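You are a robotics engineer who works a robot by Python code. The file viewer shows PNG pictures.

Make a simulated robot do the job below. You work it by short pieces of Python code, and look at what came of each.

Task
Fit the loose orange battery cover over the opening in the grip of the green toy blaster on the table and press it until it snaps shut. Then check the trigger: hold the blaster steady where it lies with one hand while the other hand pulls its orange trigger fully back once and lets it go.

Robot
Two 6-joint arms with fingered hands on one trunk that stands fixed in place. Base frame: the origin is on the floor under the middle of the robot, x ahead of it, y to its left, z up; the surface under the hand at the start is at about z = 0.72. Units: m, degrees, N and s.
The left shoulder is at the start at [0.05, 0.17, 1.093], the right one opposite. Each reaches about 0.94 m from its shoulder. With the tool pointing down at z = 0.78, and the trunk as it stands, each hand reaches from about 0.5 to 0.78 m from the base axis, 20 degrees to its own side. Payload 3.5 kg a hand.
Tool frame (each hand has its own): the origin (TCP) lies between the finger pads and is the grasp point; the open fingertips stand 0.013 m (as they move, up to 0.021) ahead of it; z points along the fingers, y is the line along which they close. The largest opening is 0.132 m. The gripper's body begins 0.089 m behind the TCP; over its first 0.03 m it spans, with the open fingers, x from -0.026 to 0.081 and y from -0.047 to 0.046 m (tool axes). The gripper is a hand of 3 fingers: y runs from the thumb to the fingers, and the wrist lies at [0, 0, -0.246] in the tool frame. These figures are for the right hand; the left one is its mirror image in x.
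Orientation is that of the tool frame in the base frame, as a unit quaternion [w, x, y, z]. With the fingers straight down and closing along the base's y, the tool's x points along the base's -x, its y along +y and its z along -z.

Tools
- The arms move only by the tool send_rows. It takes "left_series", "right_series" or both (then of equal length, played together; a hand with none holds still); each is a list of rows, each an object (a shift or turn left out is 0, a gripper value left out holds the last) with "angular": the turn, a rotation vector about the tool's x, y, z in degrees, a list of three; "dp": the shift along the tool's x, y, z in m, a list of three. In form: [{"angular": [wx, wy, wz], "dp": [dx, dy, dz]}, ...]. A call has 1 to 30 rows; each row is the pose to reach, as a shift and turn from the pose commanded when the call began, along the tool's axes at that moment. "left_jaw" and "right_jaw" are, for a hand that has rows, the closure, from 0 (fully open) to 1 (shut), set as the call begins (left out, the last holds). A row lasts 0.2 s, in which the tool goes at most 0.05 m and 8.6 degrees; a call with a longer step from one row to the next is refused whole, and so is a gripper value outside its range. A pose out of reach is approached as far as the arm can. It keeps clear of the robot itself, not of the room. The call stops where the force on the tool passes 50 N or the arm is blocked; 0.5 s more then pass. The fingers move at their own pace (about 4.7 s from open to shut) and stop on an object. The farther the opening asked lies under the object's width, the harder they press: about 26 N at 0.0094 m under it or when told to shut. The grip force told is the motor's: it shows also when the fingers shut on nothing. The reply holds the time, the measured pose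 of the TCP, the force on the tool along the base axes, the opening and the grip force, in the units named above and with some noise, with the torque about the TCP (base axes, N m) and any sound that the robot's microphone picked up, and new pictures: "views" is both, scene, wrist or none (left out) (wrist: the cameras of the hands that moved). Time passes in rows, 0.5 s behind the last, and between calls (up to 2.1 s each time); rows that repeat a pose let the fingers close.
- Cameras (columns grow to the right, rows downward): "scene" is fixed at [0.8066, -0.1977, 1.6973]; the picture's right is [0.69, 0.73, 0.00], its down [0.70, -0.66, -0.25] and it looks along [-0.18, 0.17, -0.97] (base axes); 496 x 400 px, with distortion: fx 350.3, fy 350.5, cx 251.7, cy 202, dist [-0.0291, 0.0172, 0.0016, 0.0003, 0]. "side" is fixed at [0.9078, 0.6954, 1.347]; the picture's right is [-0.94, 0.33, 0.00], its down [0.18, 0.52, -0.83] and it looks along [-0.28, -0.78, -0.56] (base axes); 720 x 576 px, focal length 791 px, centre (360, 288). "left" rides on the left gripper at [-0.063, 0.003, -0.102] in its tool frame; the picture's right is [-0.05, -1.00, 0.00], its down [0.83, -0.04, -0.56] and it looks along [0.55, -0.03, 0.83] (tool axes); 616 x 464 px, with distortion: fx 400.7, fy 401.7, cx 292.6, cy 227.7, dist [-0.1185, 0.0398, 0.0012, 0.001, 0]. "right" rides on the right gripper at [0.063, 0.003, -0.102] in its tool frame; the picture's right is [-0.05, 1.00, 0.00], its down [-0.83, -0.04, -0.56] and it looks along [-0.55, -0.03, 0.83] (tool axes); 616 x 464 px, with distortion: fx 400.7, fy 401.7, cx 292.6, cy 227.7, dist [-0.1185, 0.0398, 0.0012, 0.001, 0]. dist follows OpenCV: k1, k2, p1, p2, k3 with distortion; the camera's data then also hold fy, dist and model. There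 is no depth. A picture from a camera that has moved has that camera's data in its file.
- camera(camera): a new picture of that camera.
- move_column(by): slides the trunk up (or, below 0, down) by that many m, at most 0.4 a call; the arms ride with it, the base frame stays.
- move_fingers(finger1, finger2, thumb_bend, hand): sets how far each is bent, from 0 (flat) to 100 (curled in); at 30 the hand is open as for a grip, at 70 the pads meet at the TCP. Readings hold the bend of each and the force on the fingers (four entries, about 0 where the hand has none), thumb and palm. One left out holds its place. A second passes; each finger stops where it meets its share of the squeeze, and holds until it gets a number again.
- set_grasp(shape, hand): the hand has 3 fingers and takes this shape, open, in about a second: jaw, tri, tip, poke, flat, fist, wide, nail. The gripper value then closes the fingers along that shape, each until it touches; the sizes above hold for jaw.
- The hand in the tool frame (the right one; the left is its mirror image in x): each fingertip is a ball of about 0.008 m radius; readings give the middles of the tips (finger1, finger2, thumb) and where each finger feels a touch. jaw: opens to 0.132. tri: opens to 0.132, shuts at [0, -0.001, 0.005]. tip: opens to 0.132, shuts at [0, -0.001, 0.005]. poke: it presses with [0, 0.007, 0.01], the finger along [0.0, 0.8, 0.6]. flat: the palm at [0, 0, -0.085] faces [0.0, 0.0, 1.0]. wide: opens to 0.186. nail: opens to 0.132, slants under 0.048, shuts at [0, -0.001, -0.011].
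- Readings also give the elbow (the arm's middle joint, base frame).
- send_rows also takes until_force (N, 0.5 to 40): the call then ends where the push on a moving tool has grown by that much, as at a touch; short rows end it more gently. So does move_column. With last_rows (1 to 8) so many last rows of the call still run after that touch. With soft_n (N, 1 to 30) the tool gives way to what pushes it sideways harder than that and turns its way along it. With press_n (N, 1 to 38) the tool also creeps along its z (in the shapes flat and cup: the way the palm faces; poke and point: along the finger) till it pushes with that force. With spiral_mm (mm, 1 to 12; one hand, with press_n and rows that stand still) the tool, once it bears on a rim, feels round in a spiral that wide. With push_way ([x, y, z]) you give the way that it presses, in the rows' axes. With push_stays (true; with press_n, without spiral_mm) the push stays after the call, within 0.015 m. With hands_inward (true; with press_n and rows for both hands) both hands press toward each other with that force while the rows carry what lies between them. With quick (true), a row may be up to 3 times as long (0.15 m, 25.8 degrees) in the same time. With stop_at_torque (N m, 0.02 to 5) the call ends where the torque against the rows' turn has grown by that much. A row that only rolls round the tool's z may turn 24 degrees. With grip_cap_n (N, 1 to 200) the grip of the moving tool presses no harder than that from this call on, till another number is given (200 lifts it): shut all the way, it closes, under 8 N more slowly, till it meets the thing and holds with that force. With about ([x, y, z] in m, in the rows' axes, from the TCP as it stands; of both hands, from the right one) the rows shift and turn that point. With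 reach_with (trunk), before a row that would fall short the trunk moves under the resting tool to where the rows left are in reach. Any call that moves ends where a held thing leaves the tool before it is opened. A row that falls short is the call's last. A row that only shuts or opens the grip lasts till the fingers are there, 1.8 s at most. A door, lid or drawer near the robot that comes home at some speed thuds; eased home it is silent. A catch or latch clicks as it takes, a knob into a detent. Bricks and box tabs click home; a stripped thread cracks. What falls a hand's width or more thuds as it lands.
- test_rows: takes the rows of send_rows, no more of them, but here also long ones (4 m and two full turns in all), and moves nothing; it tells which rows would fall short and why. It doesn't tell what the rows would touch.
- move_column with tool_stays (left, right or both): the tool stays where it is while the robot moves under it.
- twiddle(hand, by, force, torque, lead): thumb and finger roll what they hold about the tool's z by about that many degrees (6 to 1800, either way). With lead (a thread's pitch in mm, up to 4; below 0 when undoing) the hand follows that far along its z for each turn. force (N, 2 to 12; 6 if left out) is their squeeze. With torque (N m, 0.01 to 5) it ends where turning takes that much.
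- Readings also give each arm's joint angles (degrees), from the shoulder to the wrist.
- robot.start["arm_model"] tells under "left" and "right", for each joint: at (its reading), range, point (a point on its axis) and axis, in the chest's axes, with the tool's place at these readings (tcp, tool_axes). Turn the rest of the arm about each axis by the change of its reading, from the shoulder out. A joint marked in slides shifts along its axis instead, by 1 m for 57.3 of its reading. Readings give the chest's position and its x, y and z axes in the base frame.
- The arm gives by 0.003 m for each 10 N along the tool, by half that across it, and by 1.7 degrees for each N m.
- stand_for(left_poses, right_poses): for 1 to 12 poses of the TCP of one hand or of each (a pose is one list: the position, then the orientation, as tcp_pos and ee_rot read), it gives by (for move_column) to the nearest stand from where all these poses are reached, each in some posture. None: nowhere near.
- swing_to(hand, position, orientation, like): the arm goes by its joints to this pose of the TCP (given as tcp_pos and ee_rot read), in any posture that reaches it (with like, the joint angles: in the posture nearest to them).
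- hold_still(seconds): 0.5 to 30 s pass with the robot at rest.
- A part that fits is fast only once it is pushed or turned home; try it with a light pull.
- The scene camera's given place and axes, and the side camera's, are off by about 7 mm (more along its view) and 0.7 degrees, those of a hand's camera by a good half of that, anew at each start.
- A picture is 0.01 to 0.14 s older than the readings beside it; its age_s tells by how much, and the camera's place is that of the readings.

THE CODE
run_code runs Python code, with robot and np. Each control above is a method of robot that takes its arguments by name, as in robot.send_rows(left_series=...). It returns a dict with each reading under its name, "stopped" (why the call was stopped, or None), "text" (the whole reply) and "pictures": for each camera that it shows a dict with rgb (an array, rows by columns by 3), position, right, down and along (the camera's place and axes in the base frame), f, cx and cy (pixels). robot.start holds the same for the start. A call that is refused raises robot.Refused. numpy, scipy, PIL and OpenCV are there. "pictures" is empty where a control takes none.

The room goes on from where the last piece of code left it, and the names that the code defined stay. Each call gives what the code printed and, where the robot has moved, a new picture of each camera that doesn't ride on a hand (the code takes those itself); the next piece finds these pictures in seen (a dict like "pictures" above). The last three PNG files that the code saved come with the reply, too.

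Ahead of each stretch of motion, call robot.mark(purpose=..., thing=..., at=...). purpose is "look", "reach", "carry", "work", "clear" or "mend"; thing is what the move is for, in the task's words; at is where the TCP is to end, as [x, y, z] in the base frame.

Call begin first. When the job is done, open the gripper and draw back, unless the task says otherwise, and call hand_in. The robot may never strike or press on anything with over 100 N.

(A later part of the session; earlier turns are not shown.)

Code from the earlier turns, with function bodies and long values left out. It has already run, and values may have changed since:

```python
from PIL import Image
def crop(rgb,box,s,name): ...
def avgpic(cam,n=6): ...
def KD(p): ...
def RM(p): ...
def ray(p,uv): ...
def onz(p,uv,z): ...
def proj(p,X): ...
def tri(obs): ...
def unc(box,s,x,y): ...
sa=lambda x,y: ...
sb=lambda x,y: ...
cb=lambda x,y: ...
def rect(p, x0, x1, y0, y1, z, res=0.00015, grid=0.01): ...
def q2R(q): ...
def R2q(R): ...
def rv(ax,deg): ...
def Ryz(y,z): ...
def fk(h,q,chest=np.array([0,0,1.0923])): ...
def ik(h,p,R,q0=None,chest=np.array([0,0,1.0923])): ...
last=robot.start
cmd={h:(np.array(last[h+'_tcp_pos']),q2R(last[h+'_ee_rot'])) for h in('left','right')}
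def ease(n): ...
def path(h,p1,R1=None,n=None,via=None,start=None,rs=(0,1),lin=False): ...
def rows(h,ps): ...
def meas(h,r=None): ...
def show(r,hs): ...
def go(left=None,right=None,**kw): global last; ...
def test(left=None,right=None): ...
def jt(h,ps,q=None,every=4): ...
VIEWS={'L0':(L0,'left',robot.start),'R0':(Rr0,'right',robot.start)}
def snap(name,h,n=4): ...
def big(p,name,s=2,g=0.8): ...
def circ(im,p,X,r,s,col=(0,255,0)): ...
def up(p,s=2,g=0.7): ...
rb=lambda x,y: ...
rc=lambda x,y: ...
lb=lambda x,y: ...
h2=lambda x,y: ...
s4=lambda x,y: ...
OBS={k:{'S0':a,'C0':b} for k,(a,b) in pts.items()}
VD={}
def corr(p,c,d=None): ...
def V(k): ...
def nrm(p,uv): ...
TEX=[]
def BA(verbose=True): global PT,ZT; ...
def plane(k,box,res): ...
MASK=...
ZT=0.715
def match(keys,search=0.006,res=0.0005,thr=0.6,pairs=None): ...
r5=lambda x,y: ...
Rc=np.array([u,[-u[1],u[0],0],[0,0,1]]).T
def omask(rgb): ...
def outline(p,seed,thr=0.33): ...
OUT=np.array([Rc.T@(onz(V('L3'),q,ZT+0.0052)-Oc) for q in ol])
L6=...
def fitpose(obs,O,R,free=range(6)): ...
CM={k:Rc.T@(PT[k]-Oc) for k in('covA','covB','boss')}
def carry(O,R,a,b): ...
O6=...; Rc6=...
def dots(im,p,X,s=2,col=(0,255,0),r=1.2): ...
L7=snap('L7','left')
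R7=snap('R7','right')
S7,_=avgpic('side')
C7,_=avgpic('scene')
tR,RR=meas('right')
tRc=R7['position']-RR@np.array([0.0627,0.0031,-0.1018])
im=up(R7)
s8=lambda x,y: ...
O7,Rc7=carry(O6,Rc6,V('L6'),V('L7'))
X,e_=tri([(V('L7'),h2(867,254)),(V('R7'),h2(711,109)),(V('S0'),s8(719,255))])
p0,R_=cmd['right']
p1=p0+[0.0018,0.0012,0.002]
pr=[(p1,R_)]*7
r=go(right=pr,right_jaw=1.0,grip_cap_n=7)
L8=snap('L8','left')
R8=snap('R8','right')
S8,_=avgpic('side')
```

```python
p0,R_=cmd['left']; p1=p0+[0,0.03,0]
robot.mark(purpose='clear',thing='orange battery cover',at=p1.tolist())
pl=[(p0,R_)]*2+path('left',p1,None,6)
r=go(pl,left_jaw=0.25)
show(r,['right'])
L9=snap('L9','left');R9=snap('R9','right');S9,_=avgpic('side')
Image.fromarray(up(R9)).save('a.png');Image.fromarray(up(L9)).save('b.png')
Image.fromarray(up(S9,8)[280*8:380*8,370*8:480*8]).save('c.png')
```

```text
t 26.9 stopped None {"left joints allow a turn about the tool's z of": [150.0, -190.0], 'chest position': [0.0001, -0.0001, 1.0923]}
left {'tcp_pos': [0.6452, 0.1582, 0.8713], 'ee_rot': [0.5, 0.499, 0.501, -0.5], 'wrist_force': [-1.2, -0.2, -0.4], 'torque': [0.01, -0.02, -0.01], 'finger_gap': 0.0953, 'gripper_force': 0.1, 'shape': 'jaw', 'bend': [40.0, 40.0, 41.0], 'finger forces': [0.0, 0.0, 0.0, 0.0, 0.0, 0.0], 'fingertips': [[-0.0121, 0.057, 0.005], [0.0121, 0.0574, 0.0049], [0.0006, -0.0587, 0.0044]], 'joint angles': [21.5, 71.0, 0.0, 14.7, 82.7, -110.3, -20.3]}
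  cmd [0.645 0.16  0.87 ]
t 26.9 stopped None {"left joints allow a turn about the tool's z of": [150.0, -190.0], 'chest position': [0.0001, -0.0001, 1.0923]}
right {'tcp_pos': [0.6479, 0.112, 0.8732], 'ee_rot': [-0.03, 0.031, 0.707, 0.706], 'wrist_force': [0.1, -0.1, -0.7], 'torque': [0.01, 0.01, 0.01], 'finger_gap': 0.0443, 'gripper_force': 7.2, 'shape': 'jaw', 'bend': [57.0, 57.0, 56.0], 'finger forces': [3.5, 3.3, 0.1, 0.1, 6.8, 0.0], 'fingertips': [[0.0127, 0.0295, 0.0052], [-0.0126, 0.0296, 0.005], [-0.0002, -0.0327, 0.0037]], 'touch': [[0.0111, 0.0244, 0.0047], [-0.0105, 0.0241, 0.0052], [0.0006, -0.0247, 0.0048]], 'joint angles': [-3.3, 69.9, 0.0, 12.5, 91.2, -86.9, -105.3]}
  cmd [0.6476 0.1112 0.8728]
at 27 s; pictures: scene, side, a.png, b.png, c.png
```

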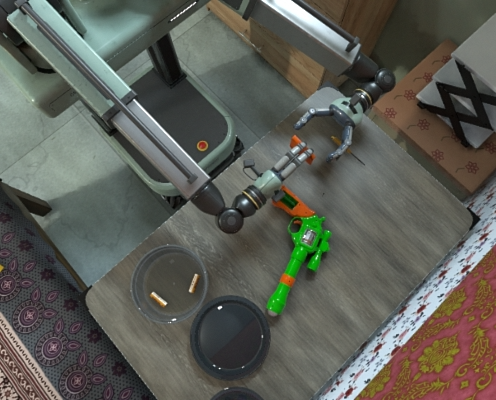

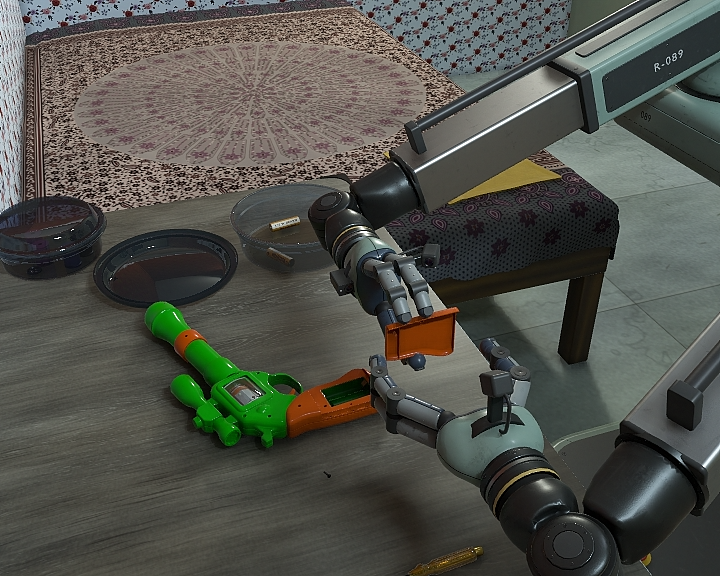

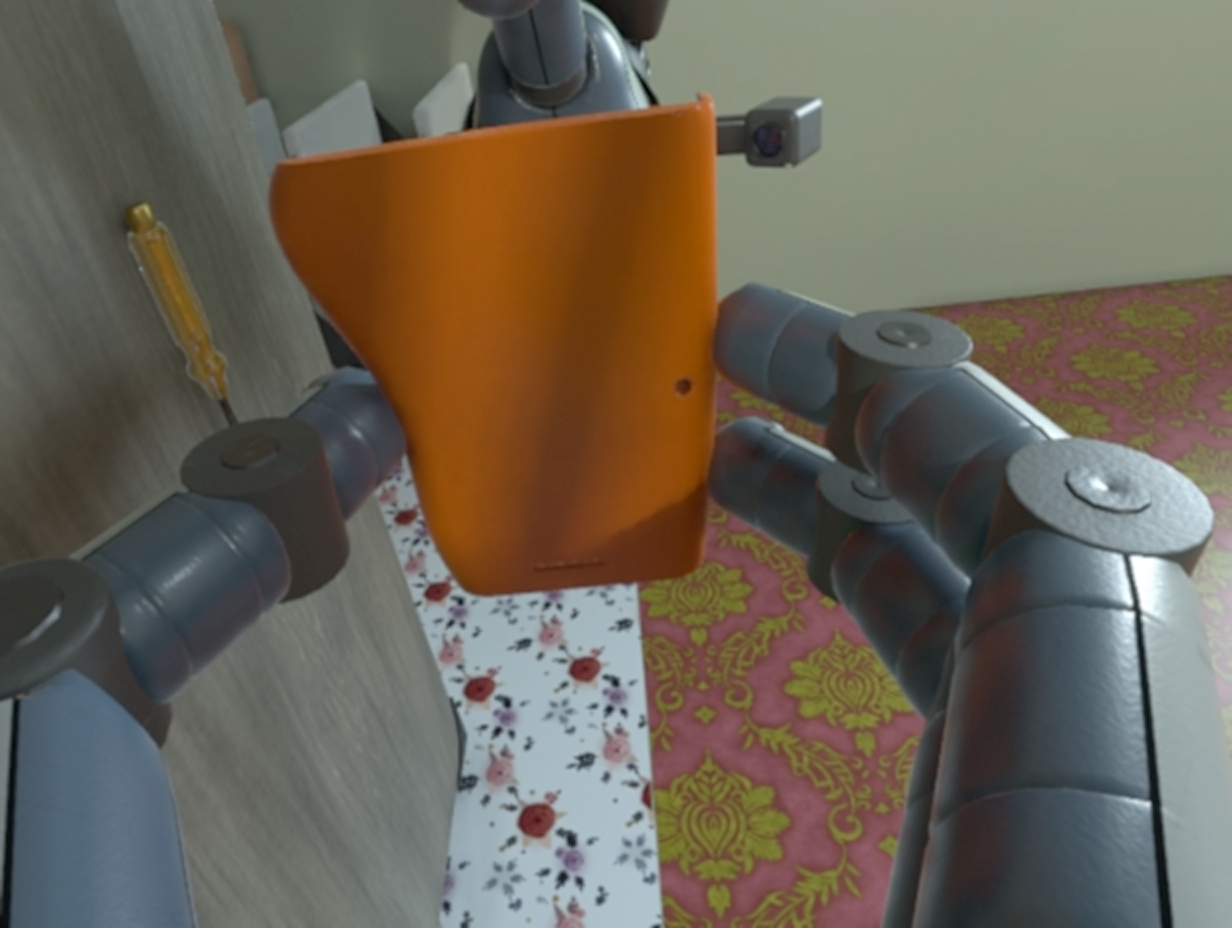

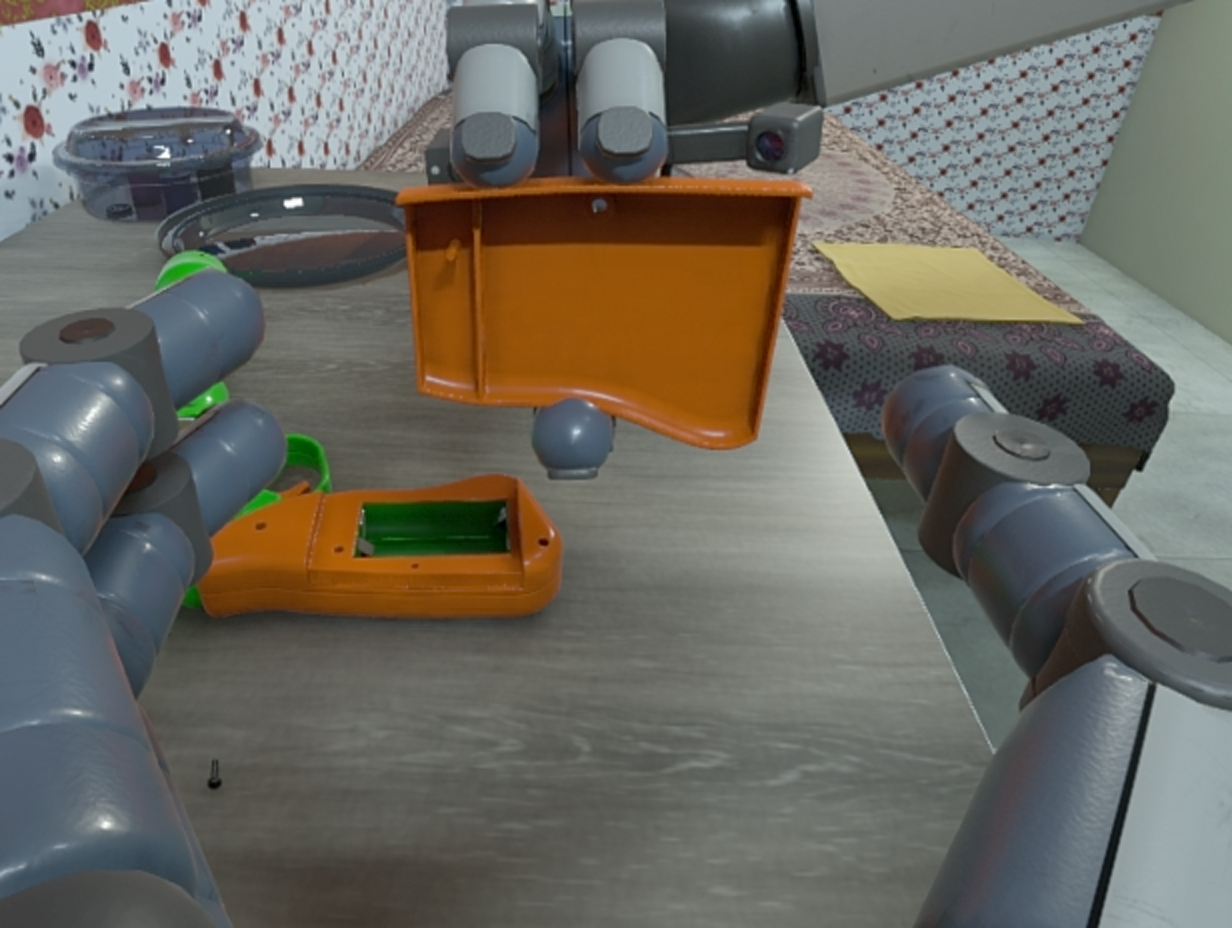

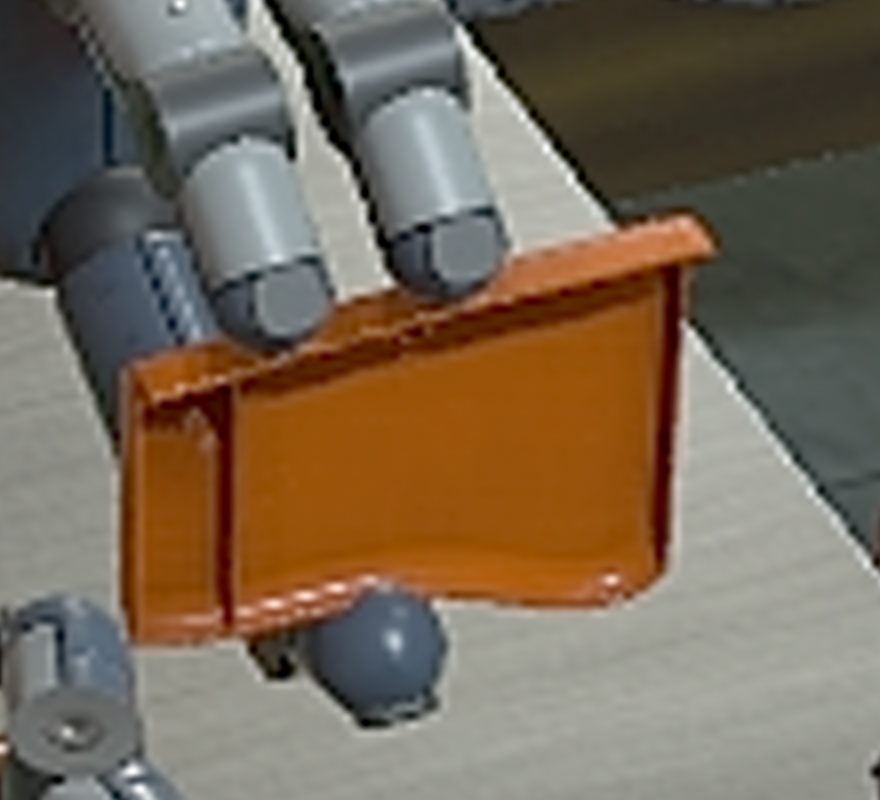

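```python
def darkc(p,uv,r=4):
    x,y=int(round(uv[0])),int(round(uv[1])); a=p['rgb'][y-r:y+r+1,x-r:x+r+1].astype(float).max(2)
    bg=np.median(np.r_[a[0],a[-1],a[:,0],a[:,-1]]); w=np.clip(bg-a-0.25*(bg-a.min()),0,None); Y,X=np.mgrid[-r:r+1,-r:r+1]
    return (x+(w*X).sum()/w.sum(),y+(w*Y).sum()/w.sum())
for k,v in {'hole1':(261,526),'hole2':(339,549.5),'hole5':(416,566),'hole3':(544,542),'screw':(213.5,781),'bay1':(363,504),'bay2':(505,500),'bay3':(511,553),'bay4':(354,557)}.items(): OBS[k]['L9']=h2(*v)
for k in('hole1','hole2','hole3','hole5'):
    for v in OBS[k]:
        if v!='C0':
            q=darkc(VIEWS[v][0],OBS[k][v],3 if k=='hole5' or v=='S0' else 5);OBS[k][v]=q
MASK['L9']=[[(0,0),(616,0),(616,464),(450,464),(490,375),(400,190),(290,250),(290,320),(100,320),(75,360),(125,464),(0,464)]]
MASK['L6']=[[(0,0),(616,0),(616,464),(440,464),(480,350),(400,270),(290,280),(290,345),(110,350),(135,464),(0,464)]]
BA(False);TEX+=match(['L9','L6','S0','R1','L1','L0'],0.002,thr=0.55,pairs=[(a,b) for a in('L9','L6') for b in('S0','R1','L1','L0')]+[('L9','L6')]);BA()
for k,v in PT.items(): print(k,v)
Q=np.array([PT[k] for k in('bay1','bay2','bay3','bay4','hole2','hole5')]);nv=np.linalg.svd(Q-Q.mean(0))[2][2];nv*=np.sign(nv[2]);print('normal',nv)
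for a,b in(('bay2','bay1'),('bay3','bay4'),('bay2','bay3'),('bay1','bay4')): d=PT[b]-PT[a];print(np.degrees(np.arctan2(d[1],d[0])),np.linalg.norm(d))
Oc=np.array([PT['boss'][0],PT['boss'][1],ZT]);CM={k:Rc.T@(PT[k]-Oc) for k in('covA','covB','boss')}
for k,o in {'D':[('L3',h2(364,488)),('L2',h2(373,460)),('S0',sa(139,484)),('R1',rc(322,934))],'C':[('L3',h2(768,538)),('L2',h2(756,509)),('L1',lb(143,915)),('R1',rc(692,335))],'pin':[('L3',h2(396,332)),('L2',h2(403,307)),('S0',sa(285,257)),('R1',rc(230,790))]}.items():
    X,e_=tri([(V(a),b) for a,b in o]);CM[k]=Rc.T@(X-Oc);print(k,e_)
print(CM)
O9,Rc9=fitpose([(V('L9'),CM['covA'],h2(397,200)),(V('L9'),CM['covB'],h2(812,194)),(V('L9'),CM['D'],h2(418,392)),(V('L9'),CM['C'],h2(757,440)),(V('L9'),CM['pin'],h2(450,257)),(V('S0'),CM['covB'],s8(719,254)),(V('S0'),CM['covA'],s8(148,405))],O7,Rc7)
print(O9,Rc9)
im=up(R9);dots(im,V('R9'),O9+OUT@Rc9.T);dots(im,V('R9'),O9+np.array([[0,0,0],CM['covA'],CM['covB'],CM['C'],CM['D']])@Rc9.T,col=(0,0,255),r=2)
Image.fromarray(im).save('a.png')
crop(up(L9,1),(90,205,290,320),7,'b.png');crop(up(L6,1),(110,245,290,350),7,'c.png')
```

```text
ZT 0.7200830079897624 0.00037928508306481044 {'prior': (78, 1.26), 'C0': (20, 0.78), 'L1': (6, 0.4), 'L2': (10, 0.47), 'L3': (10, 0.54), 'L4': (4, 0.68), 'L6': (14, 0.49), 'L9': (18, 0.72), 'R1': (30, 0.47), 'S0': (30, 1.03), 'S0C0': (638, 0.39), 'S0L1': (82, 0.14), 'S0R1': (166, 0.28), 'S0L0': (144, 0.22), 'S0R0': (168, 0.34), 'S0L2': (4, 0.23), 'S0L4': (4, 0.09), 'C0L1': (148, 0.46), 'C0R1': (312, 0.42), 'C0L0': (180, 0.45), 'C0R0': (194, 0.38), 'C0L2': (102, 0.43), 'C0L3': (74, 0.39), 'C0L4': (70, 0.36), 'L1R1': (28, 0.33), 'L1L0': (84, 0.2), 'R1R0': (20, 0.26), 'R1L2': (18, 0.38), 'R1L3': (16, 0.35), 'R1L4': (12, 0.36), 'L2L3': (76, 0.16), 'L2L4': (70, 0.12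), 'L3L4': (66, 0.16), 'L9S0': (148, 0.27), 'L9R1': (32, 0.29), 'L9L1': (20, 0.28), 'L9L0': (64, 0.24), 'L6S0': (74, 0.25), 'L6R1': (12, 0.21), 'L6L1': (10, 0.15), 'L6L0': (36, 0.25), 'L9L6': (76, 0.21)}
left [ 0.0009  0.0012 -0.0034 -0.005   0.0062  0.0003] [0.0002 0.0002 0.0003 0.0005 0.0006 0.0007]
right [ 0.0027 -0.0031  0.0003 -0.0117  0.0049 -0.0022] [0.0005 0.0004 0.0004 0.0008 0.0009 0.001 ]
side [ 0.0024 -0.0065  0.0001  0.     -0.0034  0.0035] [0.0005 0.0003 0.0008 0.0001 0.0006 0.0004]
scene [-0.0032  0.0021  0.0053 -0.0069 -0.0072 -0.0098] [0.0007 0.0005 0.001  0.0004 0.0006 0.0007]
screw [0.7449 0.1283 0.7221]
covA [0.743  0.1476 0.7311]
covB [0.6786 0.1837 0.7313]
bay1 [0.7208 0.021  0.7458]
bay2 [0.6663 0.0148 0.7459]
bay3 [0.6625 0.0453 0.7454]
bay4 [0.7173 0.0512 0.7453]
hole1 [0.7527 0.0434 0.751 ]
hole2 [0.7237 0.0476 0.7455]
hole3 [0.6507 0.044  0.75  ]
hole4 [0.7881 0.0486 0.7512]
hole5 [0.6953 0.054  0.7453]
hole6 [ 0.7834 -0.0263  0.7527]
hole7 [ 0.8525 -0.1186  0.7583]
boss [0.7133 0.1685 0.7249]
sdtip [0.7671 0.2766 0.7264]
normal [-0.0013  0.0146  0.9999]
6.500947440544555 0.05487138291516392
6.136626327987039 0.05514237766798992
97.11799294630161 0.0307318783539618
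96.61598587834074 0.03037908590190739
D [0.0001, 0.0, 0.0001, 0.0001]
C [0.0, 0.0002, 0.0004, 0.0004]
pin [0.0002, 0.0003, 0.0003, 0.0003]
{'covA': array([ 0.0363, -0.0013,  0.011 ]), 'covB': array([-0.0373, -0.0062,  0.0112]), 'boss': array([0.    , 0.    , 0.0048]), 'D': array([0.0362, 0.0416, 0.005 ]), 'C': array([-0.0376,  0.0493,  0.0053]), 'pin': array([0.0276, 0.0092, 0.0085])}
res [-0.26  0.66  0.01  0.6   0.24  0.44  0.32 -0.1  -0.29 -1.37 -0.62 -0.31  0.58 -0.38] x [ 0.0001 -0.001  -0.0003 -0.0073  0.0062  0.002 ]
[0.641  0.1115 0.892 ] [[ 0.9999 -0.0083  0.0132]
 [-0.0133 -0.0072  0.9999]
 [-0.0082 -0.9999 -0.0073]]
at 27 s; pictures: a.png, b.png, c.png
```

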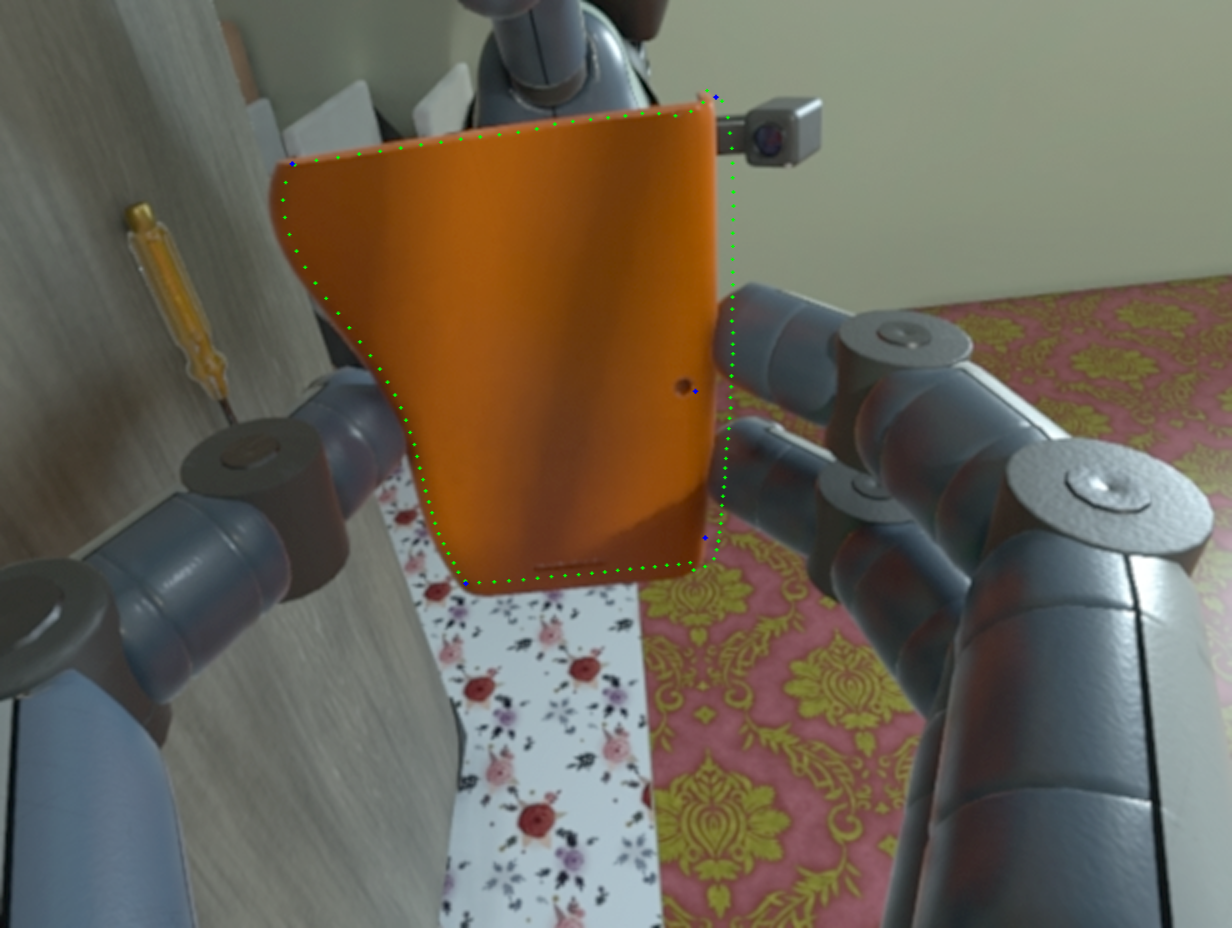

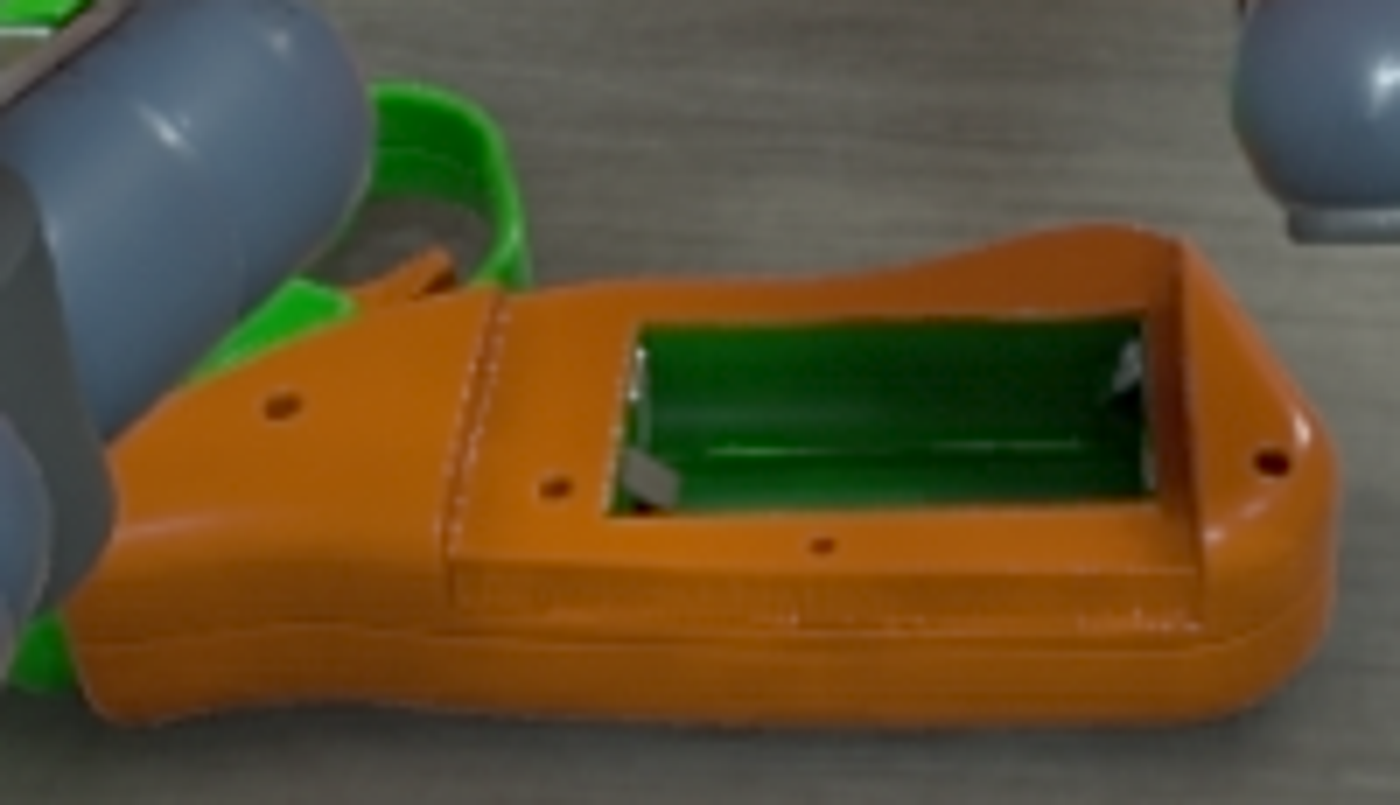

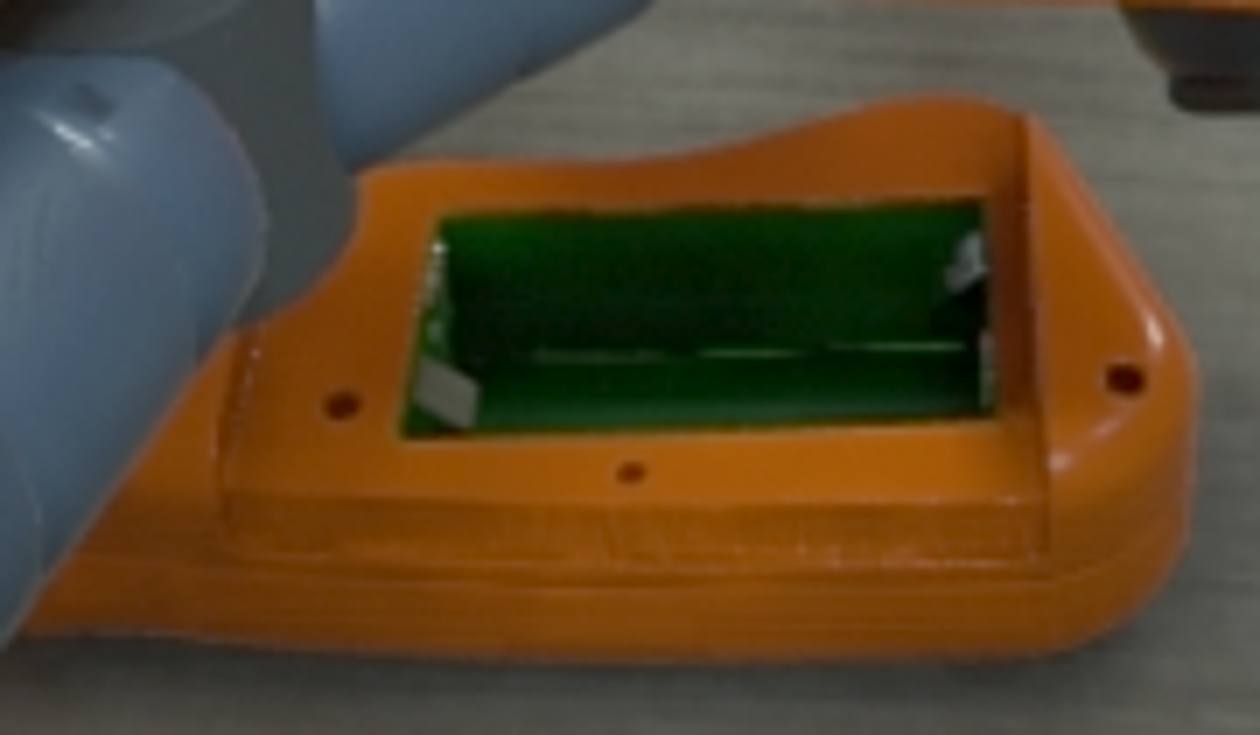

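```python
def gunframe():
    Q=np.array([PT[k] for k in('bay1','bay2','bay3','bay4','hole2','hole5')])
    d=-np.array([-0.001,0.012,1]);d/=np.linalg.norm(d);a=np.radians(6.45);uu=np.array([np.cos(a),np.sin(a),0]);uu-=d*(uu@d);uu/=np.linalg.norm(uu)
    Rg=np.array([uu,np.cross(d,uu),d]).T; return PT['hole5']-d*0.0051,Rg
Og,Rg=gunframe()
l6=lambda x,y:unc((110,245),7,x,y); l9=lambda x,y:unc((90,205),7,x,y)
def onpl(p,uv,O,R,d):
    o,v=ray(p,uv);o=R.T@(o-O);v=R.T@v;return o+v*(d-o[2])/v[2]
for p,uv in[('L6',l6(1040,497)),('L9',l9(1196,572)),('L6',l6(228,490)),('L9',l9(455,560)),('R1',rb(638,742)),('R1',rb(366,893))]: print(p,onpl(V(p),uv,Og,Rg,0.0051))
tR,RR=meas('right'); RR=cmd['right'][1]; tR=cmd['right'][0]+[0.0003,0.0006,0.0005]
oT=RR.T@(O9-tR); RT=RR.T@Rc9; print(oT,RT)
RRs=Rg@RT.T; pRs=Og-RRs@oT; print(pRs,RRs)
p0,_=cmd['right']; ph=pRs+[0,0.0005,0.016]
pr=path('right',ph,RRs,24,via=[p0+[0,-0.045,0],ph+[0,0,0.06]],rs=(0.03,0.95))
zl=np.array([0.1,-0.92,-0.375]);RLw=Ryz([1,0.11,0],zl);pLw=np.array([0.686,0.135,0.775])
pl=[cmd['left']]*4+path('left',pLw,RLw,20,via=[[0.66,0.18,0.81]])
txt=robot.test_rows(left_series=rows('left',pl),right_series=rows('right',pr))['text'];print(txt)
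jt('left',pl,every=6);jt('right',pr,every=6)
def hand_pts(h,p,R,half):
    s=1 if h=='right' else -1
    P_=[(x,half,0.005,.009) for x in(-.012,.012)]+[(0,-half,.005,.009),(0,-half-.012,-.02,.012),(0,-half-.018,-.045,.013)]+[(x,half+.012,-.02,.012) for x in(-.012,.012)]+[(x,half+.018,-.045,.013) for x in(-.012,.012)]+[(s*.066,0,-.108,.02),(0,0,-.12,.05),(-s*.04,0,-.12,.02),(0,0,-.18,.045),(0,0,-.246,.06)]
    P_=np.array(P_);return p+P_[:,:3]@R.T,P_[:,3]
def gap(a,b,ha,hb):
    A_,ra=hand_pts('left',*a,ha);B_,rb_=hand_pts('right',*b,hb);return (np.linalg.norm(A_[:,None]-B_[None],axis=2)-ra[:,None]-rb_[None]).min()
print(np.array([gap(a,b,.058,.031) for a,b in zip(pl,pr)]))
```

```text
L6 [-0.0371 -0.0051  0.0051]
L9 [-0.0372 -0.0058  0.0051]
L6 [ 0.0364 -0.0007  0.0051]
L9 [ 0.0361 -0.0007  0.0051]
R1 [ 0.0359 -0.0011  0.0051]
R1 [0.0379 0.0405 0.0051]
[ 0.0083  0.0181 -0.0004] [[-0.9974 -0.072  -0.0085]
 [ 0.0721 -0.9974 -0.0066]
 [-0.008  -0.0072  0.9999]]
[0.7044 0.0363 0.7501] [[-0.9992 -0.0404 -0.0078]
 [-0.0404  0.9992 -0.0057]
 [ 0.008  -0.0054 -1.    ]]
every row is in reach
left fingertips at the last pose, as now bent (base frame): [[0.744, 0.132, 0.785], [0.743, 0.141, 0.763], [0.628, 0.124, 0.774]]
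right fingertips at the last pose, as now bent (base frame): [[0.691, 0.067, 0.761], [0.715, 0.068, 0.761], [0.706, 0.005, 0.762]]
left 0 [  21.7   70.8    0.    14.8   82.6 -110.4  -20.5]
left 6 [  21.8   70.7    0.    14.9   81.4 -109.8  -20.9]
left 12 [  21.7   70.4   -0.    15.1   74.4 -104.5  -22.9]
left 18 [ 19.   70.5  -0.   15.   67.6 -96.  -22.8]
left 23 [ 17.5  70.6  -0.   14.9  65.5 -92.6 -22.1]
right 0 [  -3.3   69.8    0.    12.4   91.2  -86.6 -105.7]
right 6 [ -1.9  75.5   0.   11.8  74.5 -84.8 -99.8]
right 12 [ -6.5  84.3   0.   12.9  37.7 -83.1 -87.6]
right 18 [-15.9  84.7   0.   15.2   4.9 -84.1 -76.6]
right 23 [-17.6  83.3   0.   15.7  -0.2 -83.9 -74.7]
[0.0425 0.0436 0.045  0.0461 0.0477 0.0501 0.0531 0.0563 0.0596 0.0625 0.065  0.0667 0.0677 0.0679 0.0673 0.0649 0.0593 0.0537 0.0487 0.0445 0.0417
 0.0401 0.0391 0.0387]
at 27 s; pictures: scene, side
```

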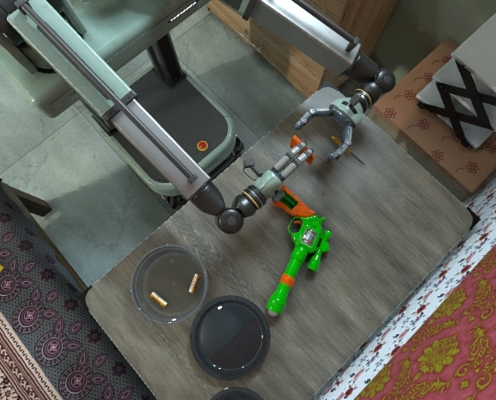

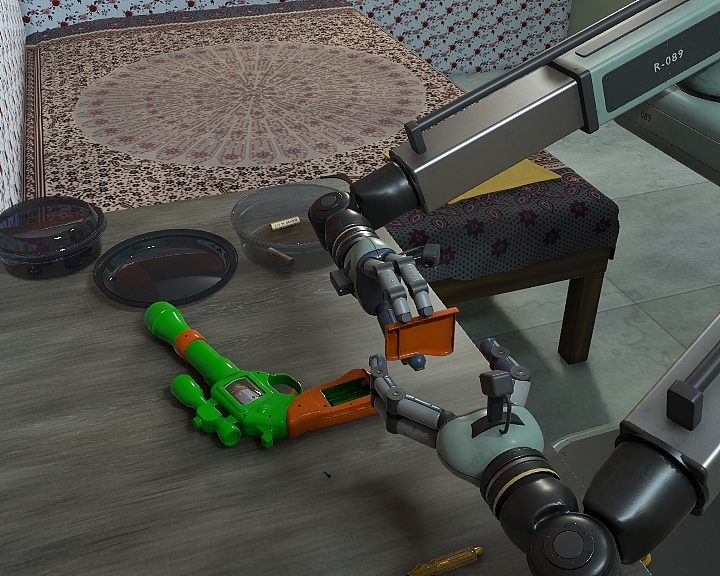

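```python
print(robot.test_rows(right_series=rows('right',pr+[(pRs-[0,0,0.005],RRs)]))['text'])
robot.mark(purpose='carry',thing='orange battery cover',at=pRs.tolist())
r=go(pl,pr)
L10=snap('L10','left');R10=snap('R10','right');S10,_=avgpic('side')
Image.fromarray(up(R10)).save('a.png');Image.fromarray(up(L10)).save('b.png')
crop(up(S10,1),(270,340,410,450),8,'c.png')
```

```text
every row is in reach
right fingertips at the last pose, as now bent (base frame): [[0.691, 0.066, 0.74], [0.715, 0.067, 0.74], [0.706, 0.005, 0.741]]
t 32.0 stopped None {"left joints allow a turn about the tool's z of": [150.0, -190.0], "right joints allow a turn about the tool's z of": [240.0, -90.0], 'chest position': [0.0001, -0.0, 1.0923]}
left {'tcp_pos': [0.6858, 0.1345, 0.7752], 'ee_rot': [0.417, 0.553, 0.617, -0.373], 'wrist_force': [0.1, 0.7, 0.0], 'torque': [0.0, 0.01, 0.01], 'finger_gap': 0.0954, 'gripper_force': 0.0, 'shape': 'jaw', 'bend': [40.0, 40.0, 41.0], 'finger forces': [0.0, 0.0, 0.0, 0.1, 0.0, 0.1], 'fingertips': [[-0.0121, 0.057, 0.005], [0.0121, 0.0574, 0.0049], [0.0006, -0.0587, 0.0044]], 'joint angles': [17.3, 70.7, 0.0, 14.8, 65.6, -92.5, -22.0]}
  cmd [0.686 0.135 0.775]
right {'tcp_pos': [0.705, 0.0365, 0.7664], 'ee_rot': [-0.004, -0.022, 1.0, 0.0], 'wrist_force': [0.3, 0.4, 0.0], 'torque': [0.03, 0.02, 0.03], 'finger_gap': 0.0442, 'gripper_force': 7.1, 'shape': 'jaw', 'bend': [57.0, 57.0, 56.0], 'finger forces': [3.5, 3.3, 0.1, 0.0, 6.8, 0.0], 'fingertips': [[0.0127, 0.0295, 0.0052], [-0.0126, 0.0296, 0.005], [-0.0002, -0.0327, 0.0037]], 'touch': [[0.0114, 0.0232, 0.0056], [-0.011, 0.0243, 0.0052], [-0.0006, -0.0248, 0.0043]], 'joint angles': [-17.5, 83.4, 0.0, 15.6, 0.1, -83.8, -75.1]}
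  cmd [0.7044 0.0368 0.7661]
at 32 s; pictures: scene, side, a.png, b.png, c.png
```

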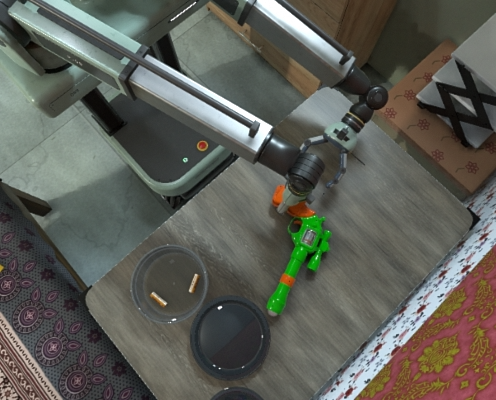

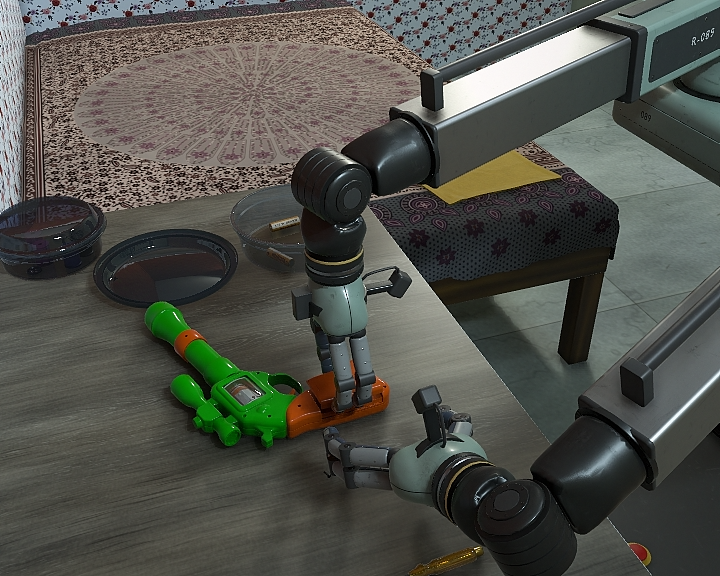

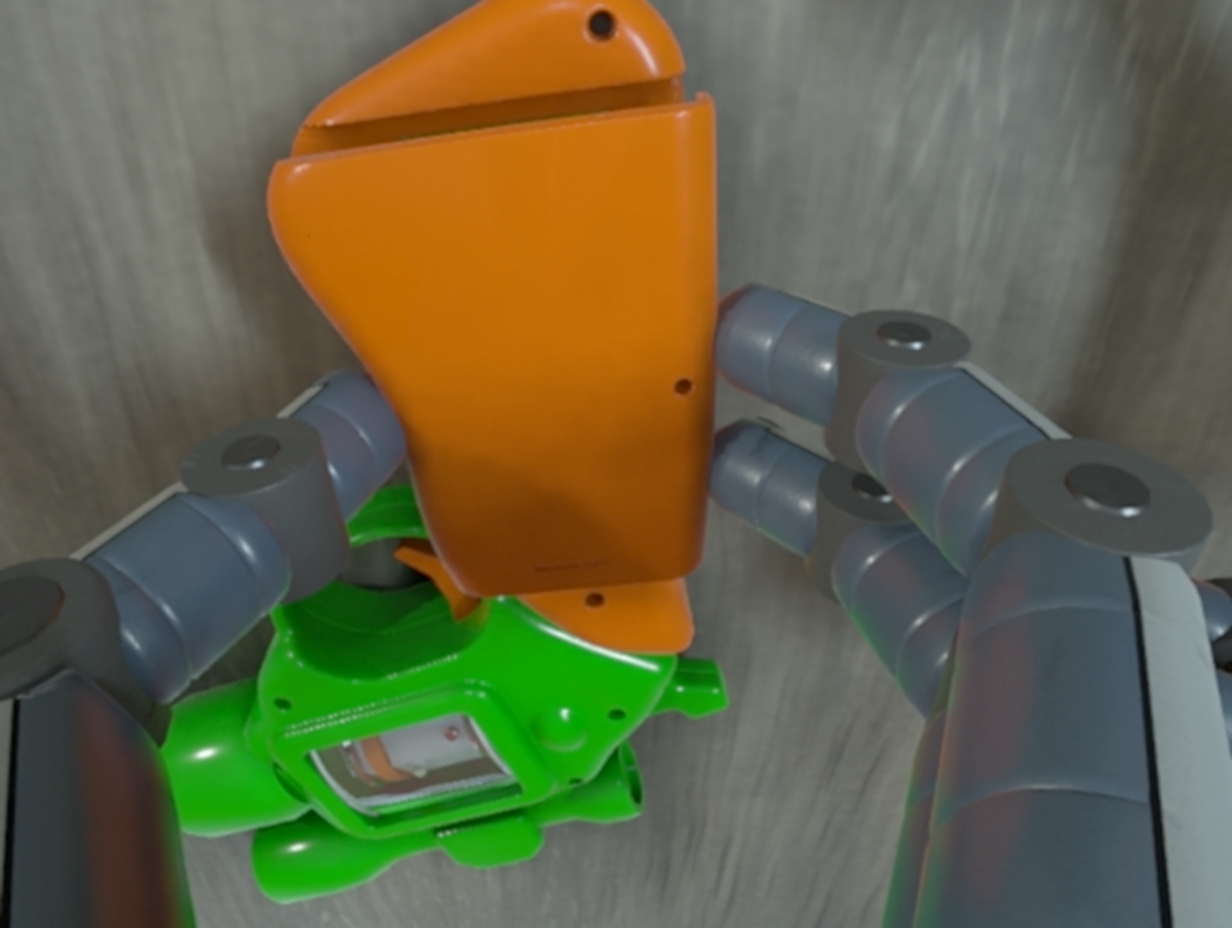

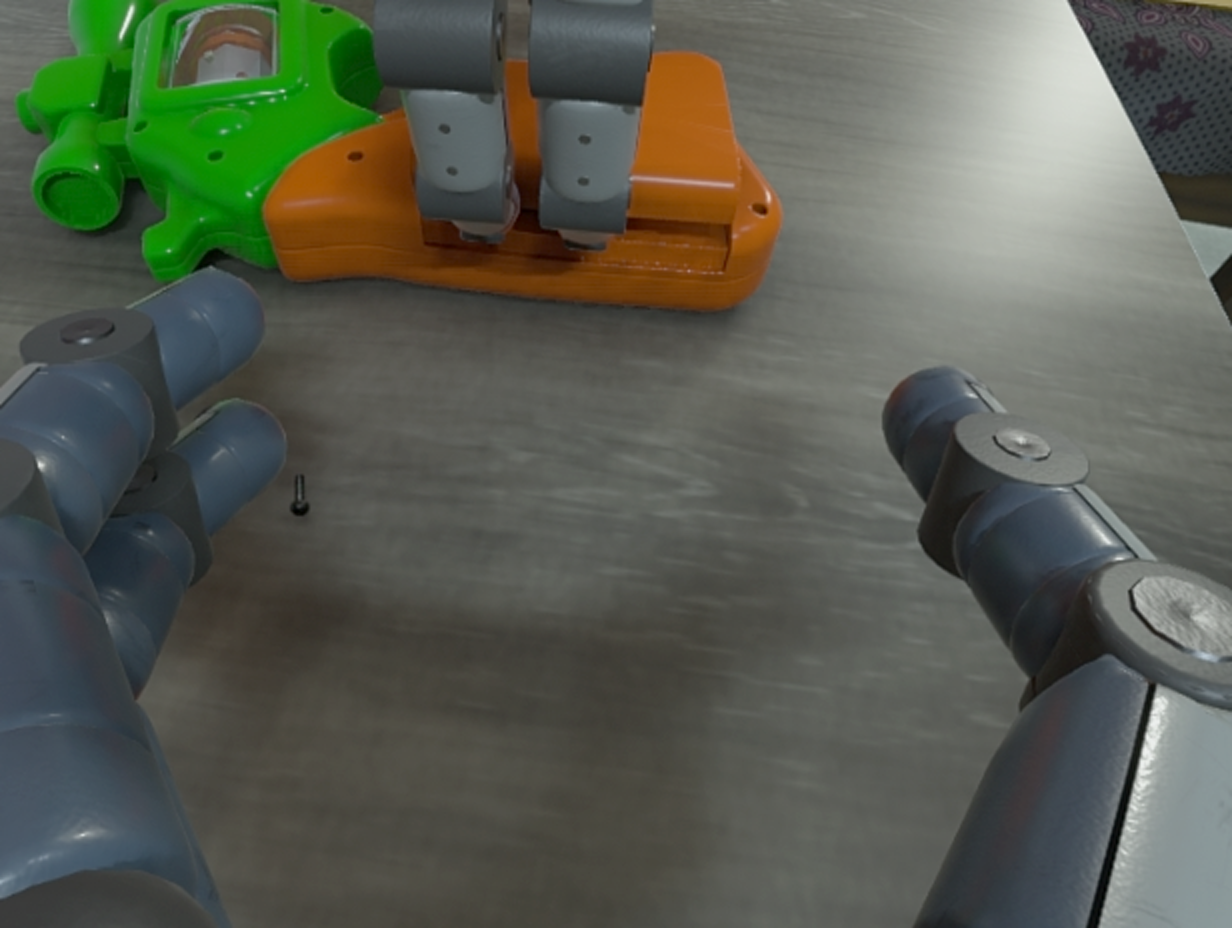

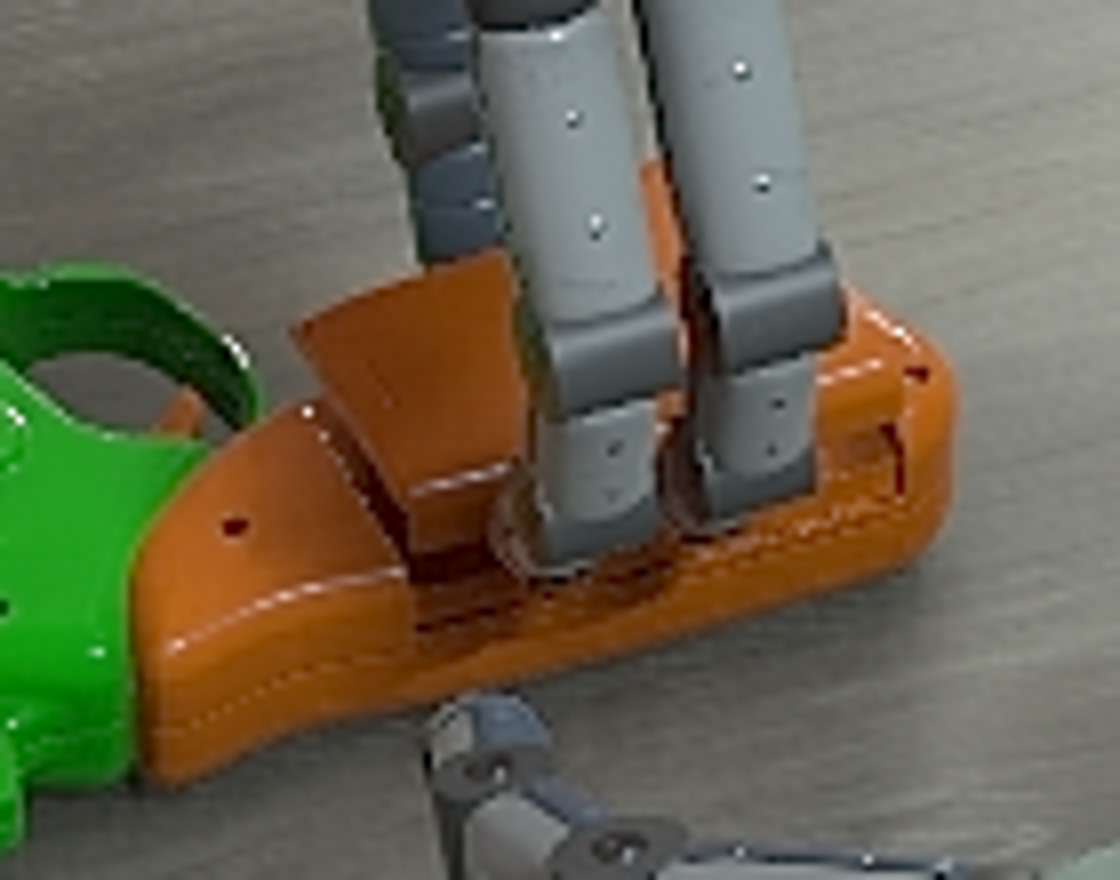

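```python
for v,dd in {'R10':{'hole3':((602,25),11),'hole1':((595,600),7),'hole4':((616,715),6),'hole6':((283,704),6)},'L10':{'hole3':((760,209),6),'hole1':((355.5,156),6),'hole4':((215.5,155.5),6)}}.items():
    for k,(q,r_) in dd.items(): OBS[k][v]=darkc(VIEWS[v][0],h2(*q),r_);print(v,k,h2(*q),OBS[k][v])
OBS['screw']['L10']=h2(300,508)
MASK['L10']=[[(0,0),(616,0),(616,150),(540,20),(400,20),(400,160),(140,150),(150,230),(110,300),(110,464),(0,464)],[(430,175),(500,175),(616,280),(616,464),(450,464),(500,330),(450,280)]]
MASK['R10']=[[(0,270),(90,220),(170,175),(130,90),(230,0),(350,0),(370,135),(490,160),(616,230),(616,464),(440,464),(450,360),(360,260),(375,380),(310,464),(0,464)]]
BA(False);TEX+=match(['L10','R10','L9','S0','R1','L1','R0'],0.002,thr=0.55,pairs=[(a,b) for a in('L10','R10') for b in('S0','R1','L1','L9','R0')]+[('L10','R10')]);BA()
print(VD['R10'],VD['L10']);Og,Rg=gunframe();print(Og)
crop(up(R10,1),(125,20,375,110),6,'a.png');crop(up(L10,1),(300,15,400,150),8,'b.png');crop(up(R10,1),(160,230,375,340),7,'c.png')
```

```text
R10 hole3 (300.75, 12.25) (np.float64(300.4142303848076), np.float64(12.09851324337831))
R10 hole1 (297.25, 299.75) (np.float64(296.9550215073873), np.float64(298.64138769403405))
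R10 hole4 (307.75, 357.25) (np.float64(308.0693500609862), np.float64(356.6703258407388))
R10 hole6 (141.25, 351.75) (np.float64(140.9183069956566), np.float64(351.38286664818406))
L10 hole3 (379.75, 104.25) (np.float64(379.7262477450391), np.float64(104.14206253758269))
L10 hole1 (177.5, 77.75) (np.float64(177.591380866426), np.float64(77.81791516245487))
L10 hole4 (107.5, 77.5) (np.float64(107.29650565262077), np.float64(77.51027749229188))
ZT 0.7202617105172219 0.00030760148437861226 {'prior': (90, 1.24), 'C0': (20, 0.78), 'L1': (6, 0.4), 'L10': (8, 0.41), 'L2': (10, 0.45), 'L3': (10, 0.55), 'L4': (4, 0.7), 'L6': (14, 0.49), 'L9': (18, 0.8), 'R1': (30, 0.52), 'R10': (8, 0.56), 'S0': (30, 1.02), 'S0C0': (638, 0.39), 'S0L1': (82, 0.14), 'S0R1': (166, 0.28), 'S0L0': (144, 0.22), 'S0R0': (168, 0.34), 'S0L2': (4, 0.17), 'S0L4': (4, 0.06), 'C0L1': (148, 0.46), 'C0R1': (312, 0.42), 'C0L0': (180, 0.45), 'C0R0': (194, 0.38), 'C0L2': (102, 0.43), 'C0L3': (74, 0.39), 'C0L4': (70, 0.36), 'L1R1': (28, 0.34), 'L1L0': (84, 0.2), 'R1R0': (20, 0.26), 'R1L2': (18, 0.36), 'R1L3': (16, 0.34), 'R1L4': (12, 0.36), 'L2L3': (76, 0.16), 'L2L4': (70, 0.12), 'L3L4': (66, 0.16), 'L9S0': (148, 0.27), 'L9R1': (32, 0.28), 'L9L1': (20, 0.27), 'L9L0': (64, 0.24), 'L6S0': (74, 0.25), 'L6R1': (12, 0.22), 'L6L1': (10, 0.15), 'L6L0': (36, 0.25), 'L9L6': (76, 0.21), 'L10S0': (126, 0.3), 'L10R1': (36, 0.53), 'L10L1': (18, 0.39), 'L10L9': (92, 0.32), 'L10R0': (12, 0.19), 'R10S0': (24, 0.19), 'R10R1': (28, 0.3), 'R10L1': (6, 0.21), 'R10L9': (8, 0.16), 'L10R10': (8, 0.24)}
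left [ 0.001   0.0012 -0.0032 -0.0048  0.0061  0.0008] [0.0002 0.0002 0.0003 0.0005 0.0005 0.0007]
right [ 0.0034 -0.0035  0.0004 -0.0115  0.0046 -0.0019] [0.0004 0.0004 0.0004 0.0007 0.0008 0.0008]
side [ 0.0024 -0.0064  0.0008  0.     -0.0032  0.0037] [0.0004 0.0003 0.0007 0.0001 0.0005 0.0004]
scene [-0.0031  0.0018  0.0063 -0.0069 -0.0071 -0.0095] [0.0007 0.0005 0.0008 0.0004 0.0006 0.0006]
[-0.0003  0.0005 -0.0001 -0.      0.0006 -0.0002] [ 0.0003 -0.0004 -0.0001 -0.0016 -0.0012 -0.0007]
[0.6952 0.0543 0.7505]
at 32 s; pictures: a.png, b.png, c.png
```

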